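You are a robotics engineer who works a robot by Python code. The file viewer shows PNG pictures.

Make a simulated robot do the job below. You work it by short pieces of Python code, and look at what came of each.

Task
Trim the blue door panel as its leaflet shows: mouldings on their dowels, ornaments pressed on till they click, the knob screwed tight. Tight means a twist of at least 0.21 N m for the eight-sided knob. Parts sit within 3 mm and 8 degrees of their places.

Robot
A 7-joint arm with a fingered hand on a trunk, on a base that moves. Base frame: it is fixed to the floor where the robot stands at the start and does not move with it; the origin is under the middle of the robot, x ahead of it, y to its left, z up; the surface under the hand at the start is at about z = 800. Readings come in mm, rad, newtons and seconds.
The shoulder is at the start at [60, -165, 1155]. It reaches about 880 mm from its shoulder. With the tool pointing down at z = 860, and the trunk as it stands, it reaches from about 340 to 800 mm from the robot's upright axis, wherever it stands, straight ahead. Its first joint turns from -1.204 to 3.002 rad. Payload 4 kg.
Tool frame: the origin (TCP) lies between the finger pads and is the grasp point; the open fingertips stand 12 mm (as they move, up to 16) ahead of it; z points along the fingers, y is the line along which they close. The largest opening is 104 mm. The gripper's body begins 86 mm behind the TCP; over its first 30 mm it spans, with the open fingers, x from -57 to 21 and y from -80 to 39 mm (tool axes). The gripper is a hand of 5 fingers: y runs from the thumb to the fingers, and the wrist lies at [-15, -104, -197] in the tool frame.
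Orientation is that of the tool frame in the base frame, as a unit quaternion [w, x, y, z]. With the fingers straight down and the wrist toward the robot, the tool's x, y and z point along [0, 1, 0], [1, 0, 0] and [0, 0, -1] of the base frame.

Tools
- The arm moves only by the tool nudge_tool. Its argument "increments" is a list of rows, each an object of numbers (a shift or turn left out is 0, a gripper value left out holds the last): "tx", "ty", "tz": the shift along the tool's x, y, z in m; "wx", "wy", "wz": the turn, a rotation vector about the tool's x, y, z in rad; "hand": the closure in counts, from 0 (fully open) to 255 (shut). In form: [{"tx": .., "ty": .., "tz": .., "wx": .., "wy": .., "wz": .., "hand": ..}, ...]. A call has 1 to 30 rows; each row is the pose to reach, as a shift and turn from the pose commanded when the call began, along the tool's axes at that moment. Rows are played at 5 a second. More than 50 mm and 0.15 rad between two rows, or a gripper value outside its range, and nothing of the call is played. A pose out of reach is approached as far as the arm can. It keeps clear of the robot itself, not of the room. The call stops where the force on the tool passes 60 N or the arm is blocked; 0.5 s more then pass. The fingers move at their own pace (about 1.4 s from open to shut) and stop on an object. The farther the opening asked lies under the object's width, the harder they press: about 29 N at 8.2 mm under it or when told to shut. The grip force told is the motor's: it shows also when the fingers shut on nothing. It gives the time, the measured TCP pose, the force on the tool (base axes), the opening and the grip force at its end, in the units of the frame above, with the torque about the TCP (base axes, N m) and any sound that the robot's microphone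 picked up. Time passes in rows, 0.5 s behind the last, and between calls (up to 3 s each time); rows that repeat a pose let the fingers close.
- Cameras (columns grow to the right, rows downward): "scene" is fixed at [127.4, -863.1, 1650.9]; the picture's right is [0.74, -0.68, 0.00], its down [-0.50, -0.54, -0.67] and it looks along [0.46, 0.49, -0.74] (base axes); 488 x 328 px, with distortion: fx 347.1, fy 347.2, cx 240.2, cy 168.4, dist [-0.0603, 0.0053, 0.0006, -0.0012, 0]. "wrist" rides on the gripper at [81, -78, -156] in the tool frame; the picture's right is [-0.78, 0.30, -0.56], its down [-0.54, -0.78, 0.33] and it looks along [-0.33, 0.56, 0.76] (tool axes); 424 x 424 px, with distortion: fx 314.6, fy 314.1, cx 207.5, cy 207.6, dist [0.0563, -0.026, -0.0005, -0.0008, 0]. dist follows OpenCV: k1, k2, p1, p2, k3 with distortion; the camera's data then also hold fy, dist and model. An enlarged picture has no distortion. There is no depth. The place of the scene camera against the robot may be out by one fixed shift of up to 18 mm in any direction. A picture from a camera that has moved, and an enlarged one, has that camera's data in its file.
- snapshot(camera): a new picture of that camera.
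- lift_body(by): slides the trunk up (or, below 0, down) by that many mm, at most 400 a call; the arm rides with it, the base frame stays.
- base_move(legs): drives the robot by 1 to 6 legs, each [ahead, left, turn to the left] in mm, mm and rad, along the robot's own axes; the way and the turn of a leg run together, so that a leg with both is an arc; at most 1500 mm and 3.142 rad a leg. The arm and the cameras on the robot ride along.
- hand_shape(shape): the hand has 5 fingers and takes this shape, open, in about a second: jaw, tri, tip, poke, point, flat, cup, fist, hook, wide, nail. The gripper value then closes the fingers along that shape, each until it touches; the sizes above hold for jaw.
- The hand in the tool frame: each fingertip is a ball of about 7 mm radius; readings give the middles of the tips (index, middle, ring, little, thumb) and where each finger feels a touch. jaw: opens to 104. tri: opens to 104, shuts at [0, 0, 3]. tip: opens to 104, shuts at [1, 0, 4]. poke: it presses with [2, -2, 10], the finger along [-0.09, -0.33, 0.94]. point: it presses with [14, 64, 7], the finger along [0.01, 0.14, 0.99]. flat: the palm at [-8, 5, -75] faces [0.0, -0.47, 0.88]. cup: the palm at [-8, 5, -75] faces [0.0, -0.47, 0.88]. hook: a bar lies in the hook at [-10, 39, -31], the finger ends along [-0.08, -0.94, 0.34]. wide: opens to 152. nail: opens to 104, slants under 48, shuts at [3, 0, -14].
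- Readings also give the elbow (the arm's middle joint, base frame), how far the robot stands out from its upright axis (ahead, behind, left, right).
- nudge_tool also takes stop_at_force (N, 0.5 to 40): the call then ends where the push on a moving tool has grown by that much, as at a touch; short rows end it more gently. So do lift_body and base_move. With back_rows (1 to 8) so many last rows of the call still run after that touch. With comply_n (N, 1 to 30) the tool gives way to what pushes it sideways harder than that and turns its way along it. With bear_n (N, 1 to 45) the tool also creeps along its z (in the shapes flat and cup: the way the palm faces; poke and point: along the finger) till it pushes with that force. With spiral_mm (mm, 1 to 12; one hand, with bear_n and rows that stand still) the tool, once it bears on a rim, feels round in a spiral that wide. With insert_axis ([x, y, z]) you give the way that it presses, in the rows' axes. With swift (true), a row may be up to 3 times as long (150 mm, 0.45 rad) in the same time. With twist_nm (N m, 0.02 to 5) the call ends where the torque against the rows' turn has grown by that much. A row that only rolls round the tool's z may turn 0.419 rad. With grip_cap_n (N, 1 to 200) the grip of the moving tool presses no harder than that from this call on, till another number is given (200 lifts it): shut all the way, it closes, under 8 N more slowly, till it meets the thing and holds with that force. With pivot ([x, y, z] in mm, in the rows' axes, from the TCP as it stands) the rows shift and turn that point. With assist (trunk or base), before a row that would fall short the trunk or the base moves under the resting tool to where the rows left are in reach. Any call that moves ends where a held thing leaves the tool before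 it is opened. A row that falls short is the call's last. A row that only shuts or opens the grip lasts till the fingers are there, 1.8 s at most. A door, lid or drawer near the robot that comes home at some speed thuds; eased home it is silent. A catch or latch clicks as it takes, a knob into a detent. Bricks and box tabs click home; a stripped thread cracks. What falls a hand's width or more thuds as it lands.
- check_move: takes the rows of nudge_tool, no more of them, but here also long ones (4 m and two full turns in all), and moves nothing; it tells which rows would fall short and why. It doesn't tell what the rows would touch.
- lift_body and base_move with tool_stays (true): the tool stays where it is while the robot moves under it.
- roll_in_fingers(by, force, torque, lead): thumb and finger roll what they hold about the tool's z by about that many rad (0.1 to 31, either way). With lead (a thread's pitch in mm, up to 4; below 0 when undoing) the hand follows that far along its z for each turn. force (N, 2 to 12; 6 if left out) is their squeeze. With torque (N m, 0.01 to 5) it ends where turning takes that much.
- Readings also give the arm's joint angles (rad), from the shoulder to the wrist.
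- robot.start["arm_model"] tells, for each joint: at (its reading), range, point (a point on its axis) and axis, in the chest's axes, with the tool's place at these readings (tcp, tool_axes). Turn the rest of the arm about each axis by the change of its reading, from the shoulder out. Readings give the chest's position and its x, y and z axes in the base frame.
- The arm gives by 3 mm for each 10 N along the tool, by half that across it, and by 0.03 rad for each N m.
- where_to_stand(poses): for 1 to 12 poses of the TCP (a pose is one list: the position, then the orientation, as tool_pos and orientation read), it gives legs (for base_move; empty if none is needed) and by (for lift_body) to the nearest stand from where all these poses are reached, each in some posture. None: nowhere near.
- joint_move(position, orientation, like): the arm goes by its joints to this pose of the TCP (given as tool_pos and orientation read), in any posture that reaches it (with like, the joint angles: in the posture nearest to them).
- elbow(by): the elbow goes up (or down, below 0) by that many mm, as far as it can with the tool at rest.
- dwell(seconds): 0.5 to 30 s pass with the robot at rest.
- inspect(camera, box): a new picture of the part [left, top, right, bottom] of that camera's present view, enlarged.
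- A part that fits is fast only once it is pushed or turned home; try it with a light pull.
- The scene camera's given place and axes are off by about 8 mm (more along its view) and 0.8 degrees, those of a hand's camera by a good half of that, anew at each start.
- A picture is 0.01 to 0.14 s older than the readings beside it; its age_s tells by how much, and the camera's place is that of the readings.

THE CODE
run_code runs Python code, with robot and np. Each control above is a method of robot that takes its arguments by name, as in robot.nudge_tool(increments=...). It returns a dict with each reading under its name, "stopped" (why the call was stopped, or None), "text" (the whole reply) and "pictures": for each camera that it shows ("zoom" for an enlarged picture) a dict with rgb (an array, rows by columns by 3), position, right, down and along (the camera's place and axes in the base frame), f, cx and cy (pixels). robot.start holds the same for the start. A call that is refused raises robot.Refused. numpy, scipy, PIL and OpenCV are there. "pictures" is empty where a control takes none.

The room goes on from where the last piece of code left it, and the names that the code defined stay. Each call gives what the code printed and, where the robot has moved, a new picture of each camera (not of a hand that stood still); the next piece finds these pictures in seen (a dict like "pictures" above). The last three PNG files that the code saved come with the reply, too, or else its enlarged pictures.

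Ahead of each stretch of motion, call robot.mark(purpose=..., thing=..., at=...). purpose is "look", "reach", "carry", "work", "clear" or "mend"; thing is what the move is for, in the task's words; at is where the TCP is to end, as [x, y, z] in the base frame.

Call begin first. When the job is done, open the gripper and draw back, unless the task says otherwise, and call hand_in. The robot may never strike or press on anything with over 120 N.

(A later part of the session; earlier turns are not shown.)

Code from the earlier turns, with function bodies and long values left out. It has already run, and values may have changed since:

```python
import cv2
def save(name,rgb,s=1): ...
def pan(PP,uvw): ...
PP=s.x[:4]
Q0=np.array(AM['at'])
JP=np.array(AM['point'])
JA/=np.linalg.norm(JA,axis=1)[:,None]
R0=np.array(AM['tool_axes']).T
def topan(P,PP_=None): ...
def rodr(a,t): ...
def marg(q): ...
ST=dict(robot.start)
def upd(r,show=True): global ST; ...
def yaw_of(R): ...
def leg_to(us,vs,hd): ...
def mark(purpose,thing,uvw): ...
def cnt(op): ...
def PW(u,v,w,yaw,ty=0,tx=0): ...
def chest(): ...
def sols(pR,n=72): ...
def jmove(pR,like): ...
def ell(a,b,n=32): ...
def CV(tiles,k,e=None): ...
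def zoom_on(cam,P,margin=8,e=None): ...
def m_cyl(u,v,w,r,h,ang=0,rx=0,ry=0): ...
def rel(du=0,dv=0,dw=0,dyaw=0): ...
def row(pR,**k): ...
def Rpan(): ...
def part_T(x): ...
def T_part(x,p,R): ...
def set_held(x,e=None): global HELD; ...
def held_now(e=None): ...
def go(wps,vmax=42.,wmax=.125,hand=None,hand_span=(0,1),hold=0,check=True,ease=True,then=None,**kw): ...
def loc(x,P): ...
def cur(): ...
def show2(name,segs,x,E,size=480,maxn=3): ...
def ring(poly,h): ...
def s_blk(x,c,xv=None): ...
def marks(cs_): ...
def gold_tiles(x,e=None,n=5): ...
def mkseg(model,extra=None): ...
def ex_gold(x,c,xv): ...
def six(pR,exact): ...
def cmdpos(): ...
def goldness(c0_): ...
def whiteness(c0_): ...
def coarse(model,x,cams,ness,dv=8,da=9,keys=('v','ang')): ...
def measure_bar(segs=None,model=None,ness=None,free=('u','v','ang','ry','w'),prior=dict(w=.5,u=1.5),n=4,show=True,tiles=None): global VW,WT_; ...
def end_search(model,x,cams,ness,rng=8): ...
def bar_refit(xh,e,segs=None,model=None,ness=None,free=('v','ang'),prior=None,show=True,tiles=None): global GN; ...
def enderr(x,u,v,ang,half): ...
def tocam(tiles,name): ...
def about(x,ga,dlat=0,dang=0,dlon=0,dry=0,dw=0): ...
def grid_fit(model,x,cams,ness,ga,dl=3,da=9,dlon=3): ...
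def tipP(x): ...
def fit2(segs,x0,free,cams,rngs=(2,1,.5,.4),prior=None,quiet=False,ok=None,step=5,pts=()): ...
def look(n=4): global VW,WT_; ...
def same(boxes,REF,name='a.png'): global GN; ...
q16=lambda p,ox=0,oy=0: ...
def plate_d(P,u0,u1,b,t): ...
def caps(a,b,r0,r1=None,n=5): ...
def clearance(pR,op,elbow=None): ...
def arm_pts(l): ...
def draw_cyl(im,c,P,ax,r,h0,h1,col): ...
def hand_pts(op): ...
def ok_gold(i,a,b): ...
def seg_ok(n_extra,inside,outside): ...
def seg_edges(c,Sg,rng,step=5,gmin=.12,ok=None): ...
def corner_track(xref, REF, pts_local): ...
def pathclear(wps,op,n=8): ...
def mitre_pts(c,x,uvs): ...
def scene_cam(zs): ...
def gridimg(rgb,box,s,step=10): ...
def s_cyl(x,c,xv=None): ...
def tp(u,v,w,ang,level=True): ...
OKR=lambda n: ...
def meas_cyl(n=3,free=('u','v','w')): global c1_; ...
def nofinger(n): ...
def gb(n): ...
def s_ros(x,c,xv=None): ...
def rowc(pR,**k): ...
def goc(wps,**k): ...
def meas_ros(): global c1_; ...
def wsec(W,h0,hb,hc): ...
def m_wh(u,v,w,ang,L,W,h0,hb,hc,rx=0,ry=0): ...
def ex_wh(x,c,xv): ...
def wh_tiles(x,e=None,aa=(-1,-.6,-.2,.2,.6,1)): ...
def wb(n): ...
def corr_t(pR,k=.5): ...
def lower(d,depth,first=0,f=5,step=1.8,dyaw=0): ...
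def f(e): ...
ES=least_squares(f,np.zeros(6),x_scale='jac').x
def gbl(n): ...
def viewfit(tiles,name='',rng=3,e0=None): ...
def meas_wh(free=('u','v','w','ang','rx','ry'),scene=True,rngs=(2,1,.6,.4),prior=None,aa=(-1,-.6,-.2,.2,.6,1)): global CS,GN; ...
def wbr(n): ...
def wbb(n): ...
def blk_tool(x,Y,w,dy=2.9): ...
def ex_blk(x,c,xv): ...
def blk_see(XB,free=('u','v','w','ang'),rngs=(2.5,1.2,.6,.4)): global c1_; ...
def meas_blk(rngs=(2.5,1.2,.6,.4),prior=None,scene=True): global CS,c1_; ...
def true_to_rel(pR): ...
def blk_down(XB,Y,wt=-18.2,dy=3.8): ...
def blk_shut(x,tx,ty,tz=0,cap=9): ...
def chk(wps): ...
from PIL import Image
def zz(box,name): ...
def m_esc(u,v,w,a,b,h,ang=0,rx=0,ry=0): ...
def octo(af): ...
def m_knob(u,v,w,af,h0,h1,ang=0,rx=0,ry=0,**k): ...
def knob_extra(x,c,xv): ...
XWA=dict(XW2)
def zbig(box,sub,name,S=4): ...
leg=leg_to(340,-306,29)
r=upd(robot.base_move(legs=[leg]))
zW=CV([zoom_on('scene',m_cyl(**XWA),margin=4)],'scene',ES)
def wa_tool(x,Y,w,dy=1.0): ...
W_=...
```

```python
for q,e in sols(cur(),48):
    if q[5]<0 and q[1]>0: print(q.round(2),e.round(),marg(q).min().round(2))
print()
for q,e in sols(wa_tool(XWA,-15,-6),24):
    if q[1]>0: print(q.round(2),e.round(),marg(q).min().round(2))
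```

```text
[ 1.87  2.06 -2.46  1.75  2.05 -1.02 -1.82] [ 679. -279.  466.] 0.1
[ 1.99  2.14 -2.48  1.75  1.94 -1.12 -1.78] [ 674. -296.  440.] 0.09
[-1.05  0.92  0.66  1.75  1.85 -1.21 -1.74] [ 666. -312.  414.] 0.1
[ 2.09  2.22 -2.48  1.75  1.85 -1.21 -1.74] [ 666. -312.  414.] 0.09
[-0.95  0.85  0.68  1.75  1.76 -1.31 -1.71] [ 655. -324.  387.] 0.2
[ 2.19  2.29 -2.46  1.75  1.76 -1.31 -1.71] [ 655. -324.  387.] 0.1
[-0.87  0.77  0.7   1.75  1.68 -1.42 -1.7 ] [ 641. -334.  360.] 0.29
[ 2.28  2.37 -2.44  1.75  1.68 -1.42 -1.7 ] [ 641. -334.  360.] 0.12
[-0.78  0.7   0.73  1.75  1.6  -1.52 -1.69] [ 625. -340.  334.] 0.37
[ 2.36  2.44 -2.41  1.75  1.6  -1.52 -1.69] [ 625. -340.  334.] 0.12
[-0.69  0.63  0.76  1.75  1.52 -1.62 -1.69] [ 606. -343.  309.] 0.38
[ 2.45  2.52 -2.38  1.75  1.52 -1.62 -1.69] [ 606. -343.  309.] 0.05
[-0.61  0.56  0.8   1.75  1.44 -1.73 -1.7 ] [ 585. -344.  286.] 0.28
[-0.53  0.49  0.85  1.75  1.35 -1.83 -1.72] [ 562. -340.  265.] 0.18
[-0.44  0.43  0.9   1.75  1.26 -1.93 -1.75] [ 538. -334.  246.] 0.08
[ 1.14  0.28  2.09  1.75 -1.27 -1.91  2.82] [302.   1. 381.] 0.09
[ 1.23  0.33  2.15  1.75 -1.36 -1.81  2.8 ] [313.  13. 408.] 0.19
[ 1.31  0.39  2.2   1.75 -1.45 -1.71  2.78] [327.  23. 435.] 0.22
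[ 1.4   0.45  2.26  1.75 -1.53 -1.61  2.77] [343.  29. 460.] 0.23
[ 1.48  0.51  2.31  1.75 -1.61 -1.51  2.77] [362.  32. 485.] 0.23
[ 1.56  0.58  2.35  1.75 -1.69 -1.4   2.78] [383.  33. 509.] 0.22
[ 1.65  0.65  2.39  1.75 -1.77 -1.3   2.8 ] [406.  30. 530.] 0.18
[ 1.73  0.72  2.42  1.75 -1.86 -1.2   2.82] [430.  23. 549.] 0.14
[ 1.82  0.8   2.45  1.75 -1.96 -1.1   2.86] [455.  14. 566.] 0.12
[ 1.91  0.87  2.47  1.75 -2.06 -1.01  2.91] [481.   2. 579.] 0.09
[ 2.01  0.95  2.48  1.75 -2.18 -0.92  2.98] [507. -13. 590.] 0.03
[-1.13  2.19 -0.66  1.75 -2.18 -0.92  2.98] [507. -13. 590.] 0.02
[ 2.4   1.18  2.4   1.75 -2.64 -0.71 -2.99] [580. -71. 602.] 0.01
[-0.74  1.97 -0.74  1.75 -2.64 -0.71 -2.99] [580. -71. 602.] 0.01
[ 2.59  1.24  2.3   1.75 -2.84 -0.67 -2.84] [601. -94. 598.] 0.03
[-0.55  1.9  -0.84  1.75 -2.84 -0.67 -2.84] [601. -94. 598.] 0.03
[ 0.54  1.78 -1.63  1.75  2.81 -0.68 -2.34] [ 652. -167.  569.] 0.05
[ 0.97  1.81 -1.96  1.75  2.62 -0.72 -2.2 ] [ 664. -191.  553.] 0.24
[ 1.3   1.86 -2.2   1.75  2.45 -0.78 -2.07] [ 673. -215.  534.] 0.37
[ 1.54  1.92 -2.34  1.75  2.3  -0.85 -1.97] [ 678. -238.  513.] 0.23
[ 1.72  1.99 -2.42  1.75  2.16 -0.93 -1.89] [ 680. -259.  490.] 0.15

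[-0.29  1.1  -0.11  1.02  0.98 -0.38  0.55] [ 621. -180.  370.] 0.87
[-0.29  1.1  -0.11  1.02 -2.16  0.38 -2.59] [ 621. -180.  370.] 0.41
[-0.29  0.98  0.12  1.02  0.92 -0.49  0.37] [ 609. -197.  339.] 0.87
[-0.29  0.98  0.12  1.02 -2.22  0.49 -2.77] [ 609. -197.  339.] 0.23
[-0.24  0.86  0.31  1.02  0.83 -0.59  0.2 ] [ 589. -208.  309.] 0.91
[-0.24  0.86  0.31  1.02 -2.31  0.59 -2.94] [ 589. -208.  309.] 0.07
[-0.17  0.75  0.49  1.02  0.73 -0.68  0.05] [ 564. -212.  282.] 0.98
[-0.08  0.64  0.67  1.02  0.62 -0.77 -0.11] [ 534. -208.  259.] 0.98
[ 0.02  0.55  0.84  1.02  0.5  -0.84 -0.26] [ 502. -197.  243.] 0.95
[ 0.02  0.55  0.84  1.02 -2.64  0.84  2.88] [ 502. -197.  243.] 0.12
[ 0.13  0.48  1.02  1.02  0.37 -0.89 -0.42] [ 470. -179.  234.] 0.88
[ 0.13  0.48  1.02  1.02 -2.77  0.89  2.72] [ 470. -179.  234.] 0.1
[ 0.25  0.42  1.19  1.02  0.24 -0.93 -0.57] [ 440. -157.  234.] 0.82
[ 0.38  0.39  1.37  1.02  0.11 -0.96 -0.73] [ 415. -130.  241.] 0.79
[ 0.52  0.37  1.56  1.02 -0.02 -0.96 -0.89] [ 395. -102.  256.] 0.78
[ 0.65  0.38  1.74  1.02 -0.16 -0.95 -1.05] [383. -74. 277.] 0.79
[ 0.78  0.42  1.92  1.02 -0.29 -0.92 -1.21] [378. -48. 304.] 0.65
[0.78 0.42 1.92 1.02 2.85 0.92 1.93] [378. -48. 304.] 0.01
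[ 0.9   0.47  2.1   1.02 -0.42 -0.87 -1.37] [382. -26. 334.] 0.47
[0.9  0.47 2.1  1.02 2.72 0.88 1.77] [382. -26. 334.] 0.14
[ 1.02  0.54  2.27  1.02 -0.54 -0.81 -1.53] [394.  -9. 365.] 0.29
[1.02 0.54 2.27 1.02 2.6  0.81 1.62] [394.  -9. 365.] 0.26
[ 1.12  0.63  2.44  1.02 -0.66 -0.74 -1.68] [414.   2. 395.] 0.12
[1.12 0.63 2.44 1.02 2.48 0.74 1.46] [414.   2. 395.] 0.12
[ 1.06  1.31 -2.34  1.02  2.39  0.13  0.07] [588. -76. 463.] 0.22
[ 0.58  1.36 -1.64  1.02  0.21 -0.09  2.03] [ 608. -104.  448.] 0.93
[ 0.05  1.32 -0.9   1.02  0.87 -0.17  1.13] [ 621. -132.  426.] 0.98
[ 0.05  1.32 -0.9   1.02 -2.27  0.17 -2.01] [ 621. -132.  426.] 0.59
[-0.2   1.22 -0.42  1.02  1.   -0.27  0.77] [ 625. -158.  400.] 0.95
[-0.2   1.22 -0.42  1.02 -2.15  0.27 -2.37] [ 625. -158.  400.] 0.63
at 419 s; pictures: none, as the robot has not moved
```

```python
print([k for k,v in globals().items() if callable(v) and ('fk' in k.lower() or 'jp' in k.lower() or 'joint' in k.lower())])
def fkq(q):
    R=np.eye(3);t=np.zeros(3);el=None
    for i in range(7):
        if i==3: el=R@JP[3]+t
        Ri=rodr(JA[i],q[i]-Q0[i]);t=R@(JP[i]-Ri@JP[i])+t;R=R@Ri
    return R@P0_+t,R@R0,el
am=robot.start['arm_model'];P0_=np.array(am['tcp'],float) if isinstance(am,dict) else None
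c,Rb=chest();q0=np.array(ST['joint angles']);p,R,e=fkq(q0);print(topan(Rb@p+c),topan(cur()[0]))
def jpath(q1,n=13,pr=True,op=46):
    c,Rb=chest();q0=np.array(ST['joint angles']);o=[]
    for s in np.linspace(0,1,n):
        p,R,e=fkq(q0+(q1-q0)*s);p=Rb@p+c;R=Rb@R;H=hand_pts(op);low=(topan(p+H[:,:3]@R.T)[:,2]-H[:,3]).min()
        o.append(np.r_[topan(p),yaw_of(R),np.degrees(np.arccos(-R[2,2])),low,clearance((p,R),op,topan(Rb@e+c))])
    o=np.array(o)
    if pr: print(o.round())
    return o
for T in (PW(600,20,90,20),PW(630,60,80,0)):
    S=[(q,e) for q,e in sols(T,48) if marg(q).min()>.6 and e[2]>250]
    for q,e in S:
        o=jpath(q,pr=False);print(q.round(2),e.round(),'len %.0f'%np.linalg.norm(np.diff(o[:,:3],axis=0),axis=1).sum(),'tilt %.0f low %.0f'%(o[:,4].max(),o[:,5].min()),o[:,6:].min(0).round())
    print()
```

```text
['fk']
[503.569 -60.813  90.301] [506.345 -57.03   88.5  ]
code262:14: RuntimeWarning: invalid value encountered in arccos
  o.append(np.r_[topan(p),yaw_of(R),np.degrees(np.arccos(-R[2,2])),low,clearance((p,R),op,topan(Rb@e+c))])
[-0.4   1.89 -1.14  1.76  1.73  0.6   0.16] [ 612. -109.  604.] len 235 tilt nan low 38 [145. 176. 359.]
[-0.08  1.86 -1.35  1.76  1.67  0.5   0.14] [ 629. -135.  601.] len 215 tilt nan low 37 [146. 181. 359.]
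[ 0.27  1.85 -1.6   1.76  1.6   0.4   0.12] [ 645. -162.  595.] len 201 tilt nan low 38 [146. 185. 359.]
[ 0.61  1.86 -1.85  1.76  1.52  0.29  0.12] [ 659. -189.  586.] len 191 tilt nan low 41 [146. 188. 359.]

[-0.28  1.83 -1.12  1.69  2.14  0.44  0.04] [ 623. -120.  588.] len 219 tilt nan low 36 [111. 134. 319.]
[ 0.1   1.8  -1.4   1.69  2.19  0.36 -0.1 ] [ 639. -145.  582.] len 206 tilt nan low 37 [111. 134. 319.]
at 419 s; pictures: none, as the robot has not moved
```

```python
def jpath(q1,n=13,pr=True,op=46):
    c,Rb=chest();q0=np.array(ST['joint angles']);o=[]
    for s in np.linspace(0,1,n):
        p,R,e=fkq(q0+(q1-q0)*s);p=Rb@p+c;R=Rb@R;H=hand_pts(op);low=(topan(p+H[:,:3]@R.T)[:,2]-H[:,3]).min()
        o.append(np.r_[topan(p),yaw_of(R),np.degrees(np.arccos(np.clip(-R[2,2],-1,1))),low,clearance((p,R),op,topan(Rb@e+c))])
    o=np.array(o)
    if pr: print(o.round())
    return o
for T in (PW(650,140,60,-25),PW(655,165,45,-30)):
    S=[(q,e) for q,e in sols(T,48) if marg(q).min()>.5 and e[2]>300 and q[0]<.8]
    for q,e in S:
        o=jpath(q,pr=False);print(q.round(2),e.round(),'len %.0f'%np.linalg.norm(np.diff(o[:,:3],axis=0),axis=1).sum(),'tilt %.0f low %.0f'%(o[:,4].max(),o[:,5].min()),o[:,6:].min(0).round())
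    print()
```

```text
[-0.6   0.86  0.53  1.48  0.59 -0.81  0.72] [ 628. -271.  338.] len 473 tilt 13 low 23 [  6.  56. 227.]
[-0.54  0.79  0.58  1.48  0.56 -0.86  0.62] [ 612. -276.  316.] len 514 tilt 10 low 35 [  1.  56. 216.]
[-0.55  1.68 -0.58  1.48  0.19 -0.36  2.29] [ 628. -117.  537.] len 334 tilt 42 low 26 [ 54.  56. 246.]
[ 0.36  1.63 -1.38  1.48  0.33 -0.38  2.04] [ 641. -137.  525.] len 327 tilt 39 low 19 [ 54.  56. 246.]

[-0.64  1.19  0.16  1.35  0.62 -0.64  1.23] [ 649. -202.  413.] len 330 tilt 26 low -2 [  3.  39. 222.]
[-0.6   1.11  0.23  1.35  0.61 -0.69  1.12] [ 645. -215.  392.] len 356 tilt 24 low 1 [ -2.  39. 222.]
[-0.56  1.04  0.29  1.35  0.59 -0.73  1.01] [ 638. -226.  371.] len 388 tilt 21 low 6 [ -8.  39. 217.]
[-0.51  0.96  0.36  1.35  0.56 -0.78  0.91] [ 628. -235.  350.] len 422 tilt 18 low 13 [-11.  39. 210.]
[-0.46  0.89  0.42  1.35  0.53 -0.82  0.81] [ 616. -242.  329.] len 460 tilt 15 low 23 [-12.  39. 201.]
[-0.41  0.82  0.49  1.35  0.5  -0.86  0.71] [ 602. -246.  310.] len 500 tilt 12 low 33 [-11.  39. 189.]
[-0.4   1.5  -0.5   1.35  0.55 -0.45  1.78] [ 639. -138.  488.] len 305 tilt 36 low 8 [ 40.  39. 222.]
[-0.64  1.43 -0.15  1.35  0.59 -0.49  1.62] [ 646. -156.  471.] len 295 tilt 34 low 2 [ 25.  39. 222.]
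at 419 s; pictures: none, as the robot has not moved
```

```python
for T in ((640,70,100,-10),(640,70,100,10),(650,100,100,-10),(650,100,100,10),(630,40,110,10),(650,90,110,25)):
    S=[(q,e) for q,e in sols(PW(*T),48) if marg(q).min()>.3 and e[2]>300 and q[0]<.8 and q[1]<1.45]
    print(T)
    for q,e in S:
        o=jpath(q,pr=False)
        if o[:,5].min()>30 and o[:,6:].min()>35: print(q.round(2),e.round(),'len %.0f'%np.linalg.norm(np.diff(o[:,:3],axis=0),axis=1).sum(),'tilt %.0f low %.0f'%(o[:,4].max(),o[:,5].min()),o[:,6:].min(0).round())
```

```text
(640, 70, 100, -10)
[-0.82  0.67  0.82  1.73  0.82 -0.85  0.26] [ 626. -353.  339.] len 580 tilt 8 low 51 [ 71. 124. 283.]
[-0.73  0.61  0.86  1.73  0.8  -0.92  0.17] [ 607. -354.  313.] len 620 tilt 7 low 58 [ 67. 124. 271.]
(640, 70, 100, 10)
[-0.79  0.68  0.88  1.62  1.2  -0.87 -0.36] [ 625. -345.  336.] len 589 tilt 9 low 60 [ 73. 133. 272.]
[-0.7   0.63  0.91  1.62  1.14 -0.96 -0.41] [ 608. -344.  312.] len 627 tilt 10 low 65 [ 68. 133. 262.]
(650, 100, 100, -10)
[-0.82  0.8   0.77  1.63  0.87 -0.78  0.3 ] [ 642. -320.  359.] len 528 tilt 8 low 44 [ 51.  97. 262.]
[-0.73  0.73  0.8   1.63  0.85 -0.85  0.22] [ 626. -323.  334.] len 567 tilt 5 low 56 [ 47.  97. 253.]
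[-0.65  0.67  0.83  1.63  0.81 -0.93  0.13] [ 609. -324.  311.] len 607 tilt 4 low 62 [ 44.  97. 241.]
(650, 100, 100, 10)
[-0.79  0.81  0.81  1.51  1.28 -0.8  -0.35] [ 641. -313.  356.] len 540 tilt 5 low 58 [ 54. 108. 253.]
[-0.7   0.75  0.84  1.51  1.21 -0.88 -0.39] [ 626. -314.  333.] len 576 tilt 6 low 64 [ 50. 108. 243.]
[-0.61  0.69  0.88  1.51  1.15 -0.97 -0.44] [ 610. -312.  311.] len 613 tilt 8 low 69 [ 46. 108. 233.]
(630, 40, 110, 10)
[-0.78  0.56  0.96  1.74  1.14 -0.96 -0.37] [ 606. -376.  318.] len 645 tilt 13 low 64 [ 96. 163. 291.]
(650, 90, 110, 25)
[-0.79  0.82  0.86  1.44  1.51 -0.92 -0.76] [ 642. -308.  359.] len 541 tilt 8 low 67 [ 66. 124. 255.]
[-0.69  0.77  0.89  1.44  1.42 -1.01 -0.77] [ 628. -308.  337.] len 575 tilt 10 low 71 [ 62. 124. 246.]
[-0.6   0.72  0.93  1.44  1.33 -1.1  -0.79] [ 613. -305.  315.] len 609 tilt 12 low 74 [ 59. 124. 237.]
at 419 s; pictures: none, as the robot has not moved
```

```python
res=[]
for T in ((655,150,70,-10),(655,150,70,5),(655,150,85,-10),(655,165,70,0),(655,165,85,0),(655,165,85,-20),(658,180,70,-10),(658,180,85,-10),(658,180,60,5)):
    S=[(q,e) for q,e in sols(PW(*T),180) if marg(q).min()>.45 and e[2]>400 and q[0]<.8 and q[1]<1.5]
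    for q,e in S:
        o=jpath(q,pr=False)
        if o[:,5].min()>25 and o[:,6:].min()>25: res.append((np.linalg.norm(np.diff(o[:,:3],axis=0),axis=1).sum(),T,q,e,o))
res.sort(key=lambda a:a[0])
for l,T,q,e,o in res[:25]: print(T,q.round(2),e.round(),'len %.0f'%l,'tilt %.0f low %.0f'%(o[:,4].max(),o[:,5].min()),o[:,6:].min(0).round())
```

```text
at 419 s; pictures: none, as the robot has not moved
```

```python
for T in ((655,150,85,-10),(658,180,70,5)):
    S=[(q,e) for q,e in sols(PW(*T),120) if marg(q).min()>.25 and e[2]>420 and q[0]<1.2 and q[1]<1.8]
    print(T)
    for q,e in S:
        o=jpath(q,pr=False)
        print(q.round(2),e.round(),'len %.0f'%np.linalg.norm(np.diff(o[:,:3],axis=0),axis=1).sum(),'tilt %.0f low %.0f'%(o[:,4].max(),o[:,5].min()),o[:,6:].min(0).round())
```

```text
(655, 150, 85, -10)
[-0.9   1.11  0.54  1.43  0.99 -0.53  0.52] [ 663. -244.  422.] len 391 tilt 14 low 20 [ 20.  62. 231.]
[-0.9   1.11  0.54  1.43 -2.15  0.53 -2.62] [ 663. -244.  422.] len 691 tilt 81 low 26 [ -1.  62. 192.]
[-0.62  1.79 -0.64  1.43  2.4   0.21 -0.01] [ 613. -100.  566.] len 280 tilt 22 low 46 [ 54.  62. 231.]
[-0.52  1.77 -0.69  1.43  2.49  0.19 -0.15] [ 619. -108.  563.] len 273 tilt 20 low 46 [ 54.  62. 231.]
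[-0.24  1.72 -0.89  1.43 -0.36 -0.15  2.62] [ 631. -123.  555.] len 366 tilt 41 low 37 [ 53.  62. 231.]
[-0.04  1.7  -1.05  1.43 -0.16 -0.14  2.39] [ 636. -131.  550.] len 351 tilt 38 low 35 [ 53.  62. 231.]
[ 0.21  1.69 -1.26  1.43  0.05 -0.14  2.13] [ 641. -139.  545.] len 340 tilt 36 low 33 [ 53.  62. 231.]
[ 0.51  1.68 -1.51  1.43  0.25 -0.14  1.89] [ 646. -147.  540.] len 330 tilt 34 low 32 [ 53.  62. 231.]
[ 0.81  1.68 -1.77  1.43  0.43 -0.16  1.66] [ 650. -154.  534.] len 322 tilt 32 low 31 [ 53.  62. 231.]
[ 1.09  1.69 -2.01  1.43  0.58 -0.17  1.48] [ 653. -162.  527.] len 316 tilt 30 low 31 [ 53.  62. 231.]
[ 1.09  1.69 -2.01  1.43 -2.56  0.17 -1.67] [ 653. -162.  527.] len 505 tilt 65 low 35 [ 41.  62. 231.]
(658, 180, 70, 5)
[-0.88  1.55 -0.07  1.18 -0.07  0.15  1.96] [ 639. -135.  504.] len 329 tilt 33 low 29 [ 10.  43. 196.]
[-0.9   1.49  0.04  1.18 -0.53  0.16  2.33] [ 645. -148.  493.] len 349 tilt 33 low 27 [ -5.  43. 191.]
[-0.88  1.47  0.06  1.18  2.43 -0.18 -0.67] [ 647. -154.  487.] len 313 tilt 11 low 34 [  7.  43. 199.]
[-0.88  1.47  0.06  1.18 -0.71  0.18  2.48] [ 647. -154.  487.] len 361 tilt 33 low 27 [ -9.  43. 187.]
[-0.87  1.44  0.09  1.18  2.28 -0.2  -0.55] [ 649. -160.  481.] len 317 tilt 12 low 32 [  5.  43. 199.]
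[-0.87  1.44  0.09  1.18 -0.86  0.2   2.59] [ 649. -160.  481.] len 374 tilt 33 low 26 [-12.  43. 184.]
[-0.85  1.41  0.12  1.18  2.15 -0.23 -0.47] [ 651. -165.  475.] len 322 tilt 12 low 31 [  3.  43. 199.]
[-0.85  1.41  0.12  1.18 -0.99  0.23  2.67] [ 651. -165.  475.] len 387 tilt 32 low 26 [-11.  43. 182.]
[-0.83  1.38  0.14  1.18  2.05 -0.25 -0.41] [ 652. -171.  468.] len 327 tilt 12 low 31 [  1.  43. 198.]
[-0.83  1.38  0.14  1.18 -1.09  0.25  2.74] [ 652. -171.  468.] len 400 tilt 32 low 26 [-11.  43. 179.]
[-0.8   1.35  0.16  1.18  1.96 -0.28 -0.36] [ 653. -176.  461.] len 333 tilt 11 low 31 [ -1.  43. 198.]
[-0.78  1.33  0.19  1.18  1.88 -0.31 -0.32] [ 654. -182.  455.] len 340 tilt 11 low 31 [ -3.  43. 198.]
[-0.76  1.3   0.21  1.18  1.81 -0.34 -0.3 ] [ 654. -187.  447.] len 348 tilt 11 low 32 [ -5.  43. 198.]
[-0.74  1.27  0.23  1.18  1.75 -0.36 -0.28] [ 654. -191.  440.] len 356 tilt 10 low 33 [ -6.  43. 198.]
[-0.72  1.24  0.26  1.18  1.7  -0.39 -0.27] [ 654. -196.  433.] len 364 tilt 10 low 34 [ -7.  43. 198.]
[-0.7   1.22  0.28  1.18  1.65 -0.42 -0.26] [ 653. -200.  425.] len 374 tilt 9 low 36 [ -8.  43. 198.]
at 419 s; pictures: none, as the robot has not moved
```

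```python
res=[]
for T in ((660,120,110,-10),(660,120,110,5),(665,100,105,0),(665,100,105,15),(670,120,105,10),(670,130,115,0),(660,90,100,15)):
    S=[(q,e) for q,e in sols(PW(*T),72) if marg(q).min()>.15 and e[2]>350 and q[0]<.3 and q[1]<1.35 and q[5]<0]
    for q,e in S:
        o=jpath(q,pr=False)
        if o[:,5].min()>38 and o[:,6:].min()>35: res.append((np.linalg.norm(np.diff(o[:,:3],axis=0),axis=1).sum(),T,q,e,o))
res.sort(key=lambda a:a[0])
for l,T,q,e,o in res[:14]: print(T,q.round(2),e.round(),'len %.0f'%l,'tilt %.0f low %.0f'%(o[:,4].max(),o[:,5].min()),o[:,6:].min(0).round())
print(res[0][4].round())
```

```text
(670, 120, 105, 10) [-0.98  1.01  0.73  1.39  1.56 -0.6  -0.39] [ 667. -277.  418.] len 459 tilt 4 low 44 [ 46.  83. 251.]
(660, 120, 110, 5) [-0.95  0.97  0.76  1.47  1.34 -0.63 -0.15] [ 664. -287.  407.] len 471 tilt 5 low 45 [ 48.  89. 250.]
(670, 130, 115, 0) [-0.94  0.99  0.76  1.45  1.27 -0.64 -0.01] [ 664. -280.  408.] len 473 tilt 6 low 45 [ 39.  74. 240.]
(670, 120, 105, 10) [-0.91  0.97  0.75  1.39  1.5  -0.66 -0.4 ] [ 661. -282.  402.] len 479 tilt 3 low 51 [ 44.  83. 246.]
(665, 100, 105, 15) [-0.96  0.94  0.79  1.43  1.58 -0.68 -0.54] [ 663. -298.  404.] len 486 tilt 5 low 49 [ 60. 101. 263.]
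(660, 90, 100, 15) [-0.99  0.91  0.79  1.46  1.56 -0.66 -0.52] [ 663. -307.  404.] len 487 tilt 6 low 44 [ 66. 109. 273.]
(660, 120, 110, 5) [-0.88  0.93  0.77  1.47  1.3  -0.69 -0.17] [ 657. -291.  391.] len 493 tilt 4 low 52 [ 46.  89. 246.]
(670, 130, 115, 0) [-0.87  0.95  0.77  1.45  1.23 -0.7  -0.04] [ 658. -284.  392.] len 494 tilt 5 low 52 [ 37.  74. 236.]
(670, 120, 105, 10) [-0.85  0.93  0.76  1.39  1.44 -0.71 -0.4 ] [ 655. -286.  387.] len 500 tilt 3 low 56 [ 42.  83. 240.]
(660, 120, 110, -10) [-0.84  0.89  0.76  1.56  0.94 -0.75  0.31] [ 651. -298.  377.] len 503 tilt 8 low 45 [ 42.  81. 246.]
(665, 100, 105, 0) [-0.94  0.88  0.79  1.54  1.19 -0.66 -0.02] [ 658. -312.  392.] len 504 tilt 6 low 43 [ 55.  94. 265.]
(665, 100, 105, 15) [-0.9   0.9   0.8   1.43  1.52 -0.74 -0.54] [ 657. -302.  388.] len 507 tilt 5 low 54 [ 57. 101. 257.]
(660, 90, 100, 15) [-0.92  0.87  0.8   1.46  1.5  -0.72 -0.53] [ 656. -311.  388.] len 508 tilt 6 low 50 [ 63. 109. 267.]
(660, 120, 110, 5) [-0.82  0.89  0.78  1.47  1.26 -0.75 -0.2 ] [ 650. -294.  375.] len 515 tilt 3 low 58 [ 44.  89. 242.]
[[504. -61.  90. 100.   0.  78. 238. 289. 418.]
 [481. -36.  83. 100.   1.  70. 212. 276. 390.]
 [457. -14.  75.  99.   2.  62. 188. 269. 368.]
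 [436.   7.  68.  96.   3.  55. 166. 267. 350.]
 [418.  27.  63.  92.   3.  50. 145. 267. 336.]
 [407.  46.  60.  86.   3.  47. 126. 264. 326.]
 [406.  66.  58.  78.   3.  45. 107. 259. 309.]
 [416.  85.  57.  70.   4.  44.  87. 248. 288.]
 [439. 103.  59.  60.   4.  46.  68. 234. 269.]
 [477. 117.  63.  48.   4.  49.  54. 219. 257.]
 [529. 127.  70.  36.   3.  57.  46. 180. 252.]
 [594. 128.  83.  23.   2.  70.  48. 123. 251.]
 [670. 120. 105.  10.   0.  93.  86.  83. 258.]]
at 419 s; pictures: none, as the robot has not moved
```

```python
res=[]
for T in ((655,160,75,-15),(657,170,70,-20),(657,175,65,-25),(658,180,60,-20),(658,180,70,-30),(658,180,55,-10)):
    S=[(q,e) for q,e in sols(PW(*T),360) if marg(q).min()>.5 and e[2]>400 and -.3<q[0]<.8 and q[1]<1.7 and q[5]<0 and q[4]<2]
    for q,e in S:
        o=jpath(q,pr=False)
        res.append((np.linalg.norm(np.diff(o[:,:3],axis=0),axis=1).sum(),T,q,e,o))
for l,T,q,e,o in res: print(T,q.round(2),e.round(),'len %.0f'%l,'tilt %.0f low %.0f'%(o[:,4].max(),o[:,5].min()),o[:,6:].min(0).round())
print(res[0][4].round())
```

```text
(655, 160, 75, -15) [-0.23  1.66 -0.83  1.4   0.19 -0.19  2.09] [ 634. -126.  537.] len 338 tilt 37 low 31 [ 47.  53. 223.]
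(655, 160, 75, -15) [-0.13  1.65 -0.92  1.4   0.24 -0.2   2.03] [ 635. -129.  535.] len 336 tilt 36 low 30 [ 47.  53. 223.]
(655, 160, 75, -15) [-0.02  1.65 -1.02  1.4   0.28 -0.2   1.97] [ 637. -131.  533.] len 334 tilt 36 low 29 [ 47.  53. 223.]
(655, 160, 75, -15) [ 0.11  1.64 -1.13  1.4   0.32 -0.2   1.92] [ 639. -134.  531.] len 332 tilt 35 low 29 [ 47.  53. 223.]
(655, 160, 75, -15) [ 0.26  1.64 -1.26  1.4   0.36 -0.21  1.86] [ 640. -136.  530.] len 332 tilt 34 low 28 [ 47.  53. 223.]
(655, 160, 75, -15) [ 0.42  1.64 -1.41  1.4   0.4  -0.21  1.81] [ 641. -139.  528.] len 331 tilt 34 low 27 [ 47.  53. 223.]
(655, 160, 75, -15) [ 0.59  1.63 -1.57  1.4   0.44 -0.21  1.76] [ 643. -141.  526.] len 331 tilt 33 low 26 [ 47.  53. 223.]
(655, 160, 75, -15) [ 0.76  1.64 -1.72  1.4   0.47 -0.22  1.71] [ 644. -144.  524.] len 330 tilt 33 low 25 [ 47.  53. 223.]
(657, 170, 70, -20) [-0.29  1.62 -0.71  1.36  0.47 -0.26  1.83] [ 635. -127.  523.] len 326 tilt 35 low 27 [ 47.  45. 215.]
(657, 170, 70, -20) [-0.12  1.61 -0.87  1.36  0.5  -0.27  1.8 ] [ 636. -129.  521.] len 327 tilt 35 low 27 [ 47.  45. 215.]
(657, 170, 70, -20) [ 0.13  1.6  -1.1   1.36  0.52 -0.27  1.76] [ 637. -132.  519.] len 329 tilt 34 low 25 [ 47.  45. 215.]
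(657, 170, 70, -20) [ 0.45  1.6  -1.4   1.36  0.54 -0.28  1.72] [ 639. -134.  517.] len 332 tilt 34 low 23 [ 47.  45. 215.]
(658, 180, 60, -20) [ 0.7   1.56 -1.64  1.3   0.6  -0.26  1.66] [ 634. -128.  504.] len 342 tilt 33 low 14 [ 45.  44. 205.]
(658, 180, 60, -20) [ 0.06  1.55 -0.99  1.3   0.62 -0.27  1.62] [ 636. -130.  502.] len 327 tilt 33 low 20 [ 44.  44. 205.]
(658, 180, 60, -20) [-0.3   1.55 -0.62  1.3   0.63 -0.28  1.59] [ 637. -132.  500.] len 317 tilt 32 low 20 [ 36.  44. 205.]
(658, 180, 70, -30) [ 0.05  1.57 -0.94  1.35  0.66 -0.43  1.71] [ 636. -130.  508.] len 324 tilt 35 low 25 [ 51.  36. 207.]
(658, 180, 55, -10) [ 0.56  1.55 -1.54  1.24  0.6  -0.1   1.52] [ 634. -127.  501.] len 341 tilt 31 low 15 [ 39.  42. 201.]
(658, 180, 55, -10) [ 0.19  1.54 -1.15  1.24  0.67 -0.1   1.44] [ 635. -130.  499.] len 329 tilt 30 low 18 [ 38.  42. 201.]
(658, 180, 55, -10) [-0.1   1.54 -0.86  1.24  0.73 -0.11  1.36] [ 636. -132.  497.] len 319 tilt 30 low 20 [ 33.  42. 201.]
(658, 180, 55, -10) [-0.29  1.53 -0.65  1.24  0.78 -0.12  1.3 ] [ 637. -134.  495.] len 312 tilt 29 low 19 [ 28.  42. 201.]
[[504. -61.  90. 100.   0.  78. 238. 289. 418.]
 [536. -64.  79.  93.  12.  62. 226. 281. 409.]
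 [568. -59.  72.  85.  22.  49. 209. 267. 400.]
 [597. -49.  67.  75.  29.  40. 187. 237. 392.]
 [621. -32.  64.  63.  34.  35. 166. 208. 384.]
 [641. -11.  62.  47.  37.  32. 147. 179. 362.]
 [656.  13.  61.  33.  36.  31. 122. 151. 340.]
 [666.  40.  61.  20.  34.  32. 103. 123. 319.]
 [671.  68.  62.  11.  29.  36.  89.  98. 301.]
 [671.  95.  64.   3.  23.  42.  75.  79. 278.]
 [668. 120.  67.  -3.  15.  49.  64.  66. 255.]
 [662. 142.  71.  -9.   8.  56.  56.  58. 237.]
 [655. 160.  75. -15.   0.  63.  47.  53. 223.]]
at 419 s; pictures: none, as the robot has not moved
```

```python
mark('reach','round backplate',[660,190,-6])
r=jmove(PW(657,172,68,-22),[-0.15,1.59,-0.83,1.35,0.53,-0.29,1.76])
print(r['joint angles'],topan(np.array(r['elbow'])).round())
c1_=CV([zoom_on('wrist',m_cyl(**XWA),margin=14)],'wrist')[0]
xw,E=fit2(s_cyl,XWA,['u','v','w'],[c1_],rngs=(5,3,1.5,.6,.4));show2('a.png',s_cyl,xw,E,size=600)
```

```text
t=425.0 pan [655.91 171.62  67.95] yaw -21.93 tilt [-0.29 -0.33] F [0.7, 0.3, 0.6] T [0.0, 0.0, -0.04] w 46.6 g 0.0 stop: None
[0.18, 1.597, -1.134, 1.374, 0.543, -0.316, 1.751] [ 636. -132.  520.]
u=658.13(0.09) v=191.57(0.05) w=-17.52(0.20) n [136] mad 0.031
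at 425 s; pictures: scene, wrist, a.png
```

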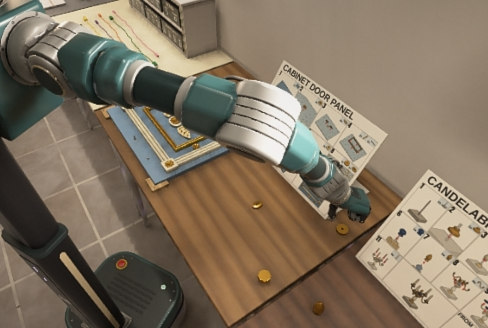

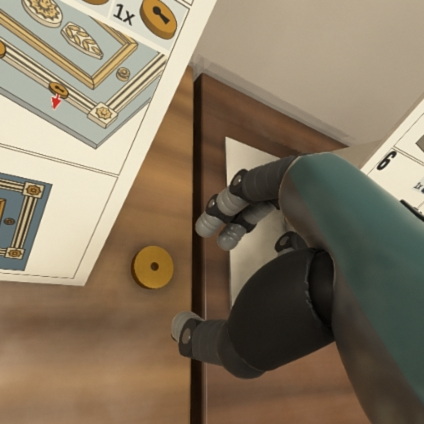

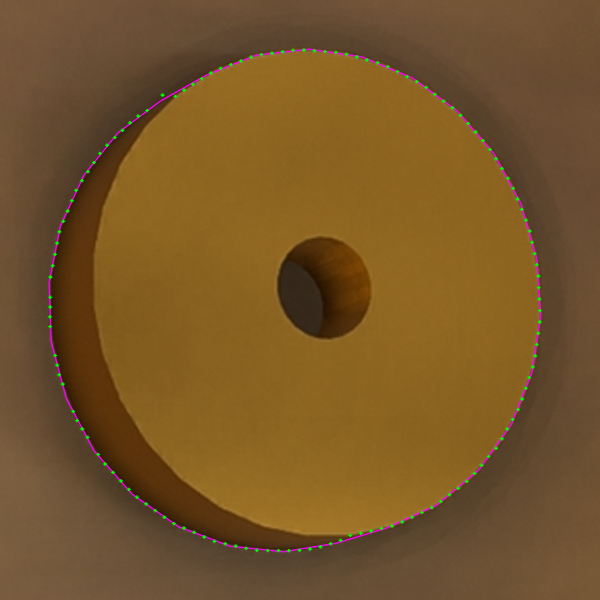

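```python
z=robot.inspect(camera='wrist',box=[20,55,110,145])['pictures']['zoom'];save('b.png',cv2.resize(z['rgb'],None,fx=1.5,fy=1.5,interpolation=cv2.INTER_CUBIC))
def s_wa(x,c,xv=None):
    xv=x if xv is None else xv
    p,R=part_T(xv);o=R.T@(c['position']-p);a0=np.arctan2(o[1],o[0]);da=np.arccos(x['r']/np.hypot(o[0],o[1]));r=x['r'];h=x['h']
    tt=a0+np.linspace(-da,da,21)[2:-2];B=np.c_[r*np.cos(tt),r*np.sin(tt),0*tt]
    return loc(x,np.concatenate([np.stack([B[:-1],B[1:]],1),ring(ell(r,r,48),h),ring(ell(x['rh'],x['rh'],16),h)]))
def m_wa(rh=0,**k): return m_cyl(**k)
xw=dict(xw,rh=3.3)
xw,E=fit2(s_wa,xw,['u','v','r','h','rh'],[c1_],rngs=(.8,.5,.3));show2('a.png',s_wa,xw,E,size=600)
```

```text
u=658.18(0.04) v=191.60(0.02) r=17.01(0.02) h=7.95(0.09) rh=3.62(0.03) n [209] mad 0.016
at 425 s; pictures: b.png, a.png
```

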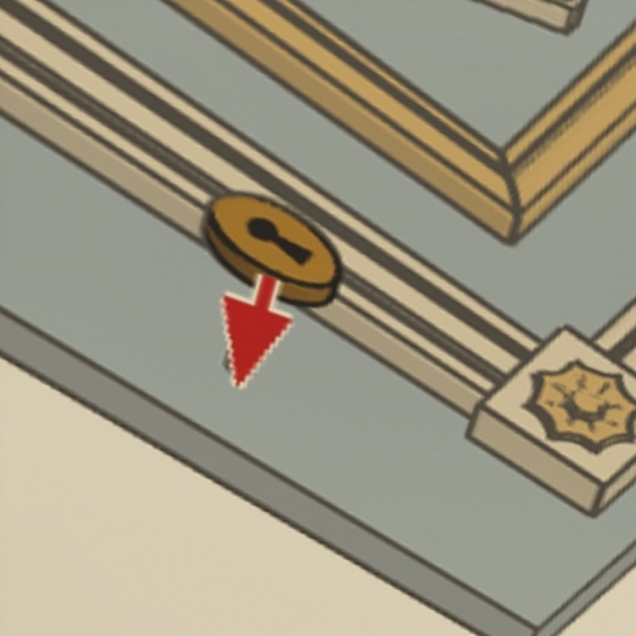

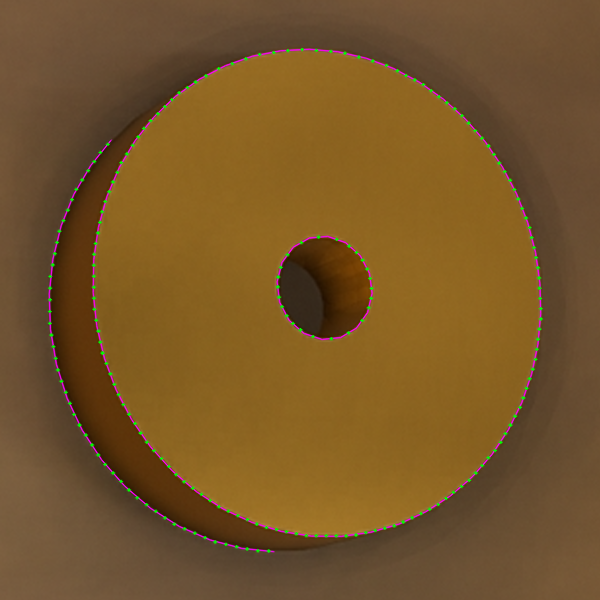

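```python
XWA=dict(xw,r=17.,h=8.,rh=3.6);Y=-22
def wa_see(X,free=('u','v','w'),rngs=(3,1.5,.6,.4),e=None,**k):
    global c1_
    c1_=CV([zoom_on('wrist',m_wa(**X),margin=10,e=e)],'wrist',e)[0]
    x,E=fit2(s_wa,X,list(free),[c1_],rngs=rngs,**k);show2('a.png',s_wa,x,E,size=600)
    p,R=cur();print('in tool',(R.T@(pan(PP,[x['u'],x['v'],x['w']])-p)).round(2),ST['fingertips']);return x
W_=[wa_tool(XWA,Y,30,.8),wa_tool(XWA,Y,-2,.8)]
go(W_,check='only');pathclear(W_,46)
r=go(W_,vmax=14,hold=1);print(r['joint angles'],topan(np.array(r['elbow'])).round())
xw=wa_see(XWA);print(topan(cur()[0])-topan(cmdpos()))
```

```text
4 every row is in reach
[array([ 41.,  30., 194.]), array([ 33.,  21., 194.])]
t=427.2 pan [658.41 192.78  -1.58] yaw -21.96 tilt [-0.17 -0.36] F [-0.7, 0.2, -0.3] T [-0.03, 0.04, 0.01] w 46.6 g 0.1 stop: None
   > joints allow a turn about the tool's z of: [1.571, -0.175]
[0.215, 1.354, -1.105, 1.075, 0.642, -0.265, 1.525] [ 615. -124.  440.]
u=658.92(0.07) v=192.23(0.03) w=-17.22(0.12) n [245] mad 0.020
in tool [-0.64 -0.21 15.65] [[9.0, 29.3, 4.5], [-9.2, 30.6, 4.3], [-25.5, -6.6, -55.1], [-36.7, -8.7, -61.0], [0.0, -30.7, 3.0]]
[0.456 1.696 0.399]
at 427 s; pictures: scene, wrist, a.png
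```

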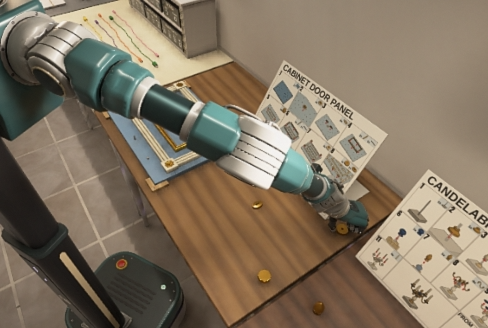

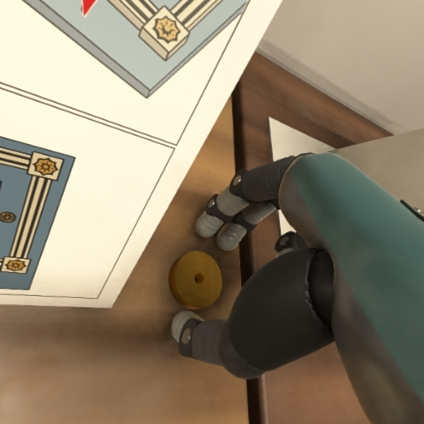

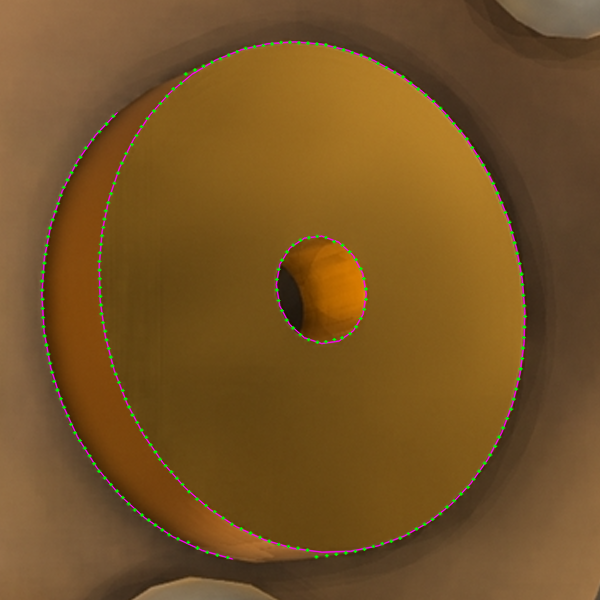

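```python
rows=[dict(tx=-.0006,ty=-.0008,tz=z/1e3,wx=-.03) for z in (1.8,3.2,4.4,4.4,4.4)]
r=upd(robot.nudge_tool(increments=rows,stop_at_force=2))
xw=wa_see(xw);print(topan(cur()[0])-topan(cmdpos()))
```

```text
t=428.6 pan [655.72 191.07  -5.17] yaw -21.93 tilt [-0.01  1.63] F [0.3, 0.1, 1.0] T [0.0, -0.02, 0.0] w 46.7 g 0.1 stop: stopped in row 4: the force on the tool changed by as much as was asked; the commanded pose now lies on the row's line, as far along as the tool got
   > touch: [-, -, -, -, [4.3, -34.9, 12.2]]
   > joints allow a turn about the tool's z of: [1.571, -1.047]
   > stopped in row 4: the force on the tool changed by as much as was asked; the commanded pose now lies on the row's line, as far along as the tool got
u=657.29(0.07) v=191.20(0.03) w=-17.05(0.11) n [246] mad 0.020
in tool [-1.41  0.37 11.89] [[9.0, 29.3, 4.5], [-9.2, 30.6, 4.3], [-25.5, -6.6, -55.1], [-36.7, -8.7, -61.0], [0.0, -30.7, 3.0]]
[-1.854 -0.494 -0.335]
at 429 s; pictures: scene, wrist, a.png
```

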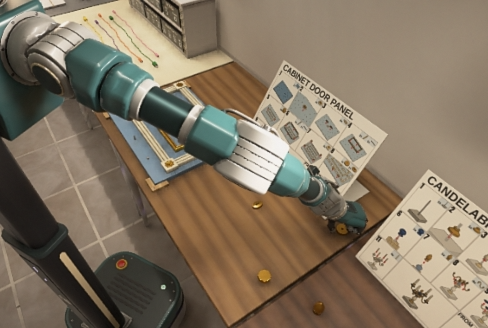

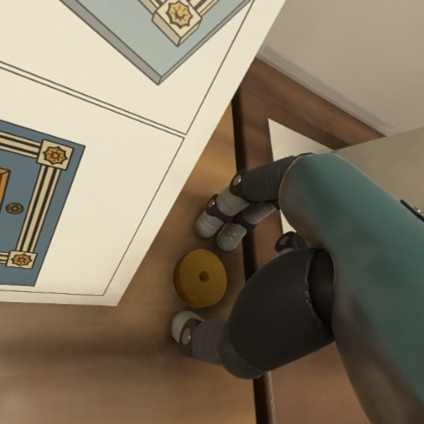

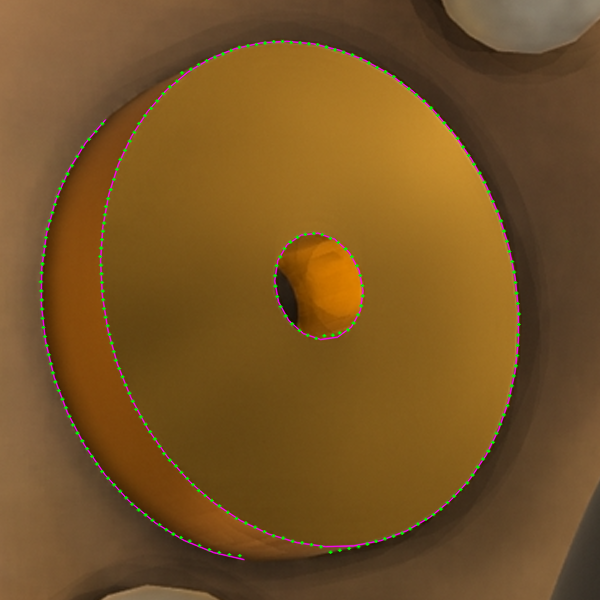

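```python
d=dict(tx=-.0006)
r=upd(robot.nudge_tool(increments=[dict(d),dict(d,hand=cnt(26)),dict(d,hand=cnt(26))],grip_cap_n=8))
p,R=cur();x0=T_part(xw,p+R@np.array([0,.7,11.9]),Rpan());x0.update(rx=0,ry=0,ang=0)
xw=wa_see(x0,free=('u','v','w','rx','ry'));set_held(xw)
```

```text
t=430.2 pan [657.45 191.77  -5.36] yaw -21.90 tilt [-0.03  1.63] F [0.0, -1.3, 1.2] T [-0.03, -0.01, 0.03] w 26.9 g 5.6 stop: None
   > mean force: [-0.22, -0.37, 0.7]
   > touch: [[7.9, 15.2, 6.3], [-5.9, 15.7, 6.0], -, -, [0.6, -14.8, 5.2]]
   > joints allow a turn about the tool's z of: [1.571, -1.047]
u=658.01(0.13) v=193.76(0.06) w=-17.92(0.19) rx=-0.26(0.23) ry=-0.03(0.18) n [211] mad 0.022
in tool [ 0.23  1.7  12.62] [[9.0, 19.5, 3.8], [-8.8, 20.4, 3.8], [-24.9, -8.4, -61.9], [-35.6, -8.3, -66.8], [0.4, -20.2, 2.3]]
in hand [ 0.23  1.7  12.62] [  -1.76    0.6  -158.1 ]
at 430 s; pictures: scene, wrist, a.png
```

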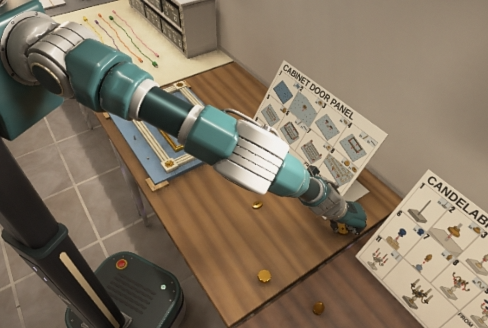

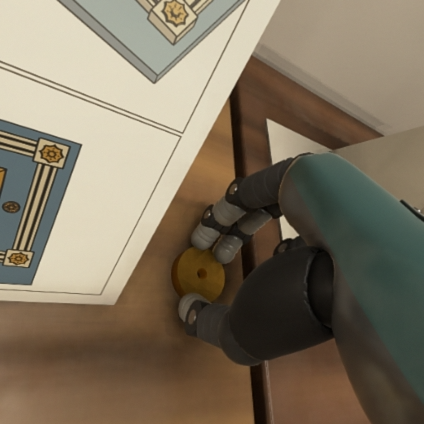

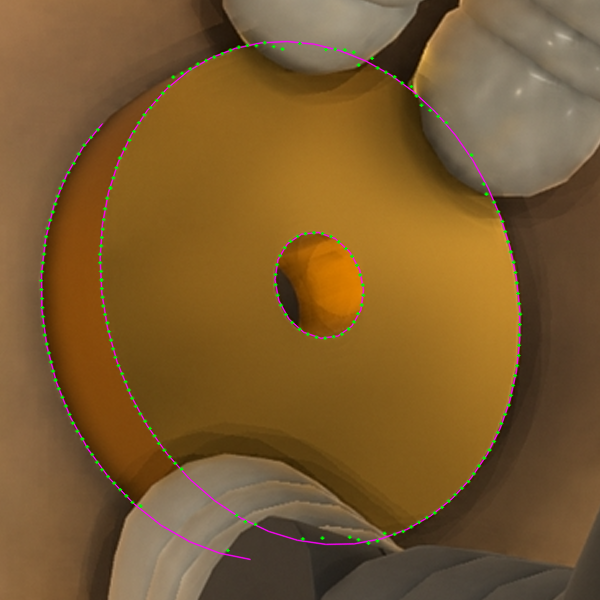

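```python
mark('carry','round backplate',[0,-158.4,13])
r=upd(robot.nudge_tool(increments=[row(rel(0,-dv,d)) for dv,d in ((0,2),(0,6),(1,13),(3,22),(6,32))]))
xw=wa_see(held_now(),free=('u','v','w','rx','ry'));set_held(xw)
print(r['joint angles'])
```

```text
t=431.5 pan [658.86 189.86   8.08] yaw -21.89 tilt [-0.   1.6] F [0.9, -0.9, 1.2] T [0.0, -0.03, 0.0] w 26.1 g 0.0 stop: stopped in row 5: the held thing left the tool; the commanded pose is now the measured one
   > joints allow a turn about the tool's z of: [1.745, -1.047]
   > stopped in row 5: the held thing left the tool; the commanded pose is now the measured one
u=645.32(0.37) v=182.12(0.15) w=18.52(0.51) rx=-25.62(0.32) ry=-0.05(0.45) n [96] mad 0.120
in tool [  9.68 -11.94 -10.77] [[9.0, 19.5, 3.8], [-8.8, 20.4, 3.8], [-24.6, -6.7, -54.8], [-36.2, -7.4, -62.5], [0.4, -20.2, 2.3]]
in hand [  9.68 -11.94 -10.77] [ -27.1     0.55 -158.1 ]
[0.098, 1.386, -0.991, 1.145, 0.452, -0.288, 1.712]
at 432 s; pictures: scene, wrist, a.png
```

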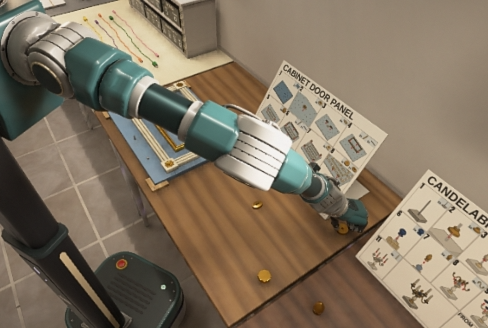

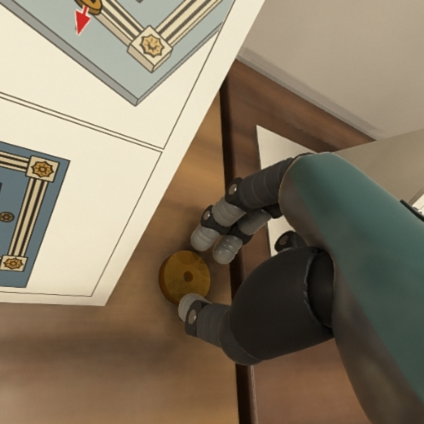

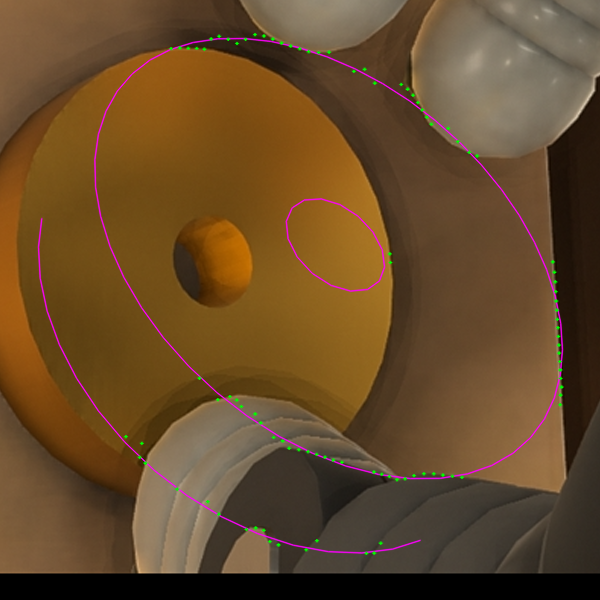

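```python
XWA=wa_see(dict(XWA,u=658,v=193.5,w=-17.5,rx=0,ry=0),rngs=(4,2,1,.5))
print(clearance(cur(),104))
mark('mend','round backplate: grip anew',[658,193,-10])
r=upd(robot.hand_shape(shape='nail'));print(r['fingertips'])
r=upd(robot.nudge_tool(increments=[dict(rowc(wa_tool(XWA,Y,8,0)),hand=cnt(44))]*1+[dict(rowc(wa_tool(XWA,Y,8,0)),hand=cnt(44))]*5,grip_cap_n=5));print(r['fingertips'])
xw=wa_see(XWA)
```

```text
u=657.80(0.07) v=192.54(0.04) w=-18.05(0.13) n [226] mad 0.022
in tool [ 1.99  1.36 26.17] [[9.0, 19.5, 3.8], [-8.8, 20.4, 3.8], [-24.6, -6.7, -54.8], [-36.2, -7.4, -62.5], [0.4, -20.2, 2.3]]
[ 39.699  25.31  184.866]
t=432.4 pan [658.49 190.03   8.12] yaw -21.88 tilt [-0.02  1.61] F [0.5, 0.0, 0.1] T [0.0, 0.0, -0.01] w 90.8 g 0.1 stop: None
[[0.9, 57.4, 2.0], [-9.1, -4.3, -44.9], [-24.6, -6.7, -54.8], [-36.2, -7.4, -62.5], [-0.8, -56.6, 2.6]]
t=436.8 pan [656.53 194.16   5.93] yaw -21.86 tilt [-0.13 -0.02] F [1.3, 0.3, -0.1] T [0.03, 0.02, 0.02] w 43.4 g 0.1 stop: None
   > mean force: [-0.17, -0.17, 0.1]
   > joints allow a turn about the tool's z of: [1.571, -0.175]
[[0.9, 28.8, -13.1], [-8.7, -4.2, -47.2], [-24.9, -6.6, -55.1], [-37.2, -7.8, -62.3], [0.4, -29.8, -14.9]]
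u=656.07(0.07) v=193.93(0.03) w=-18.37(0.13) n [242] mad 0.021
in tool [ 0.39 -0.37 24.3 ] [[0.9, 28.8, -13.1], [-8.7, -4.2, -47.2], [-24.9, -6.6, -55.1], [-37.2, -7.8, -62.3], [0.4, -29.8, -14.9]]
at 437 s; pictures: scene, wrist, a.png
```

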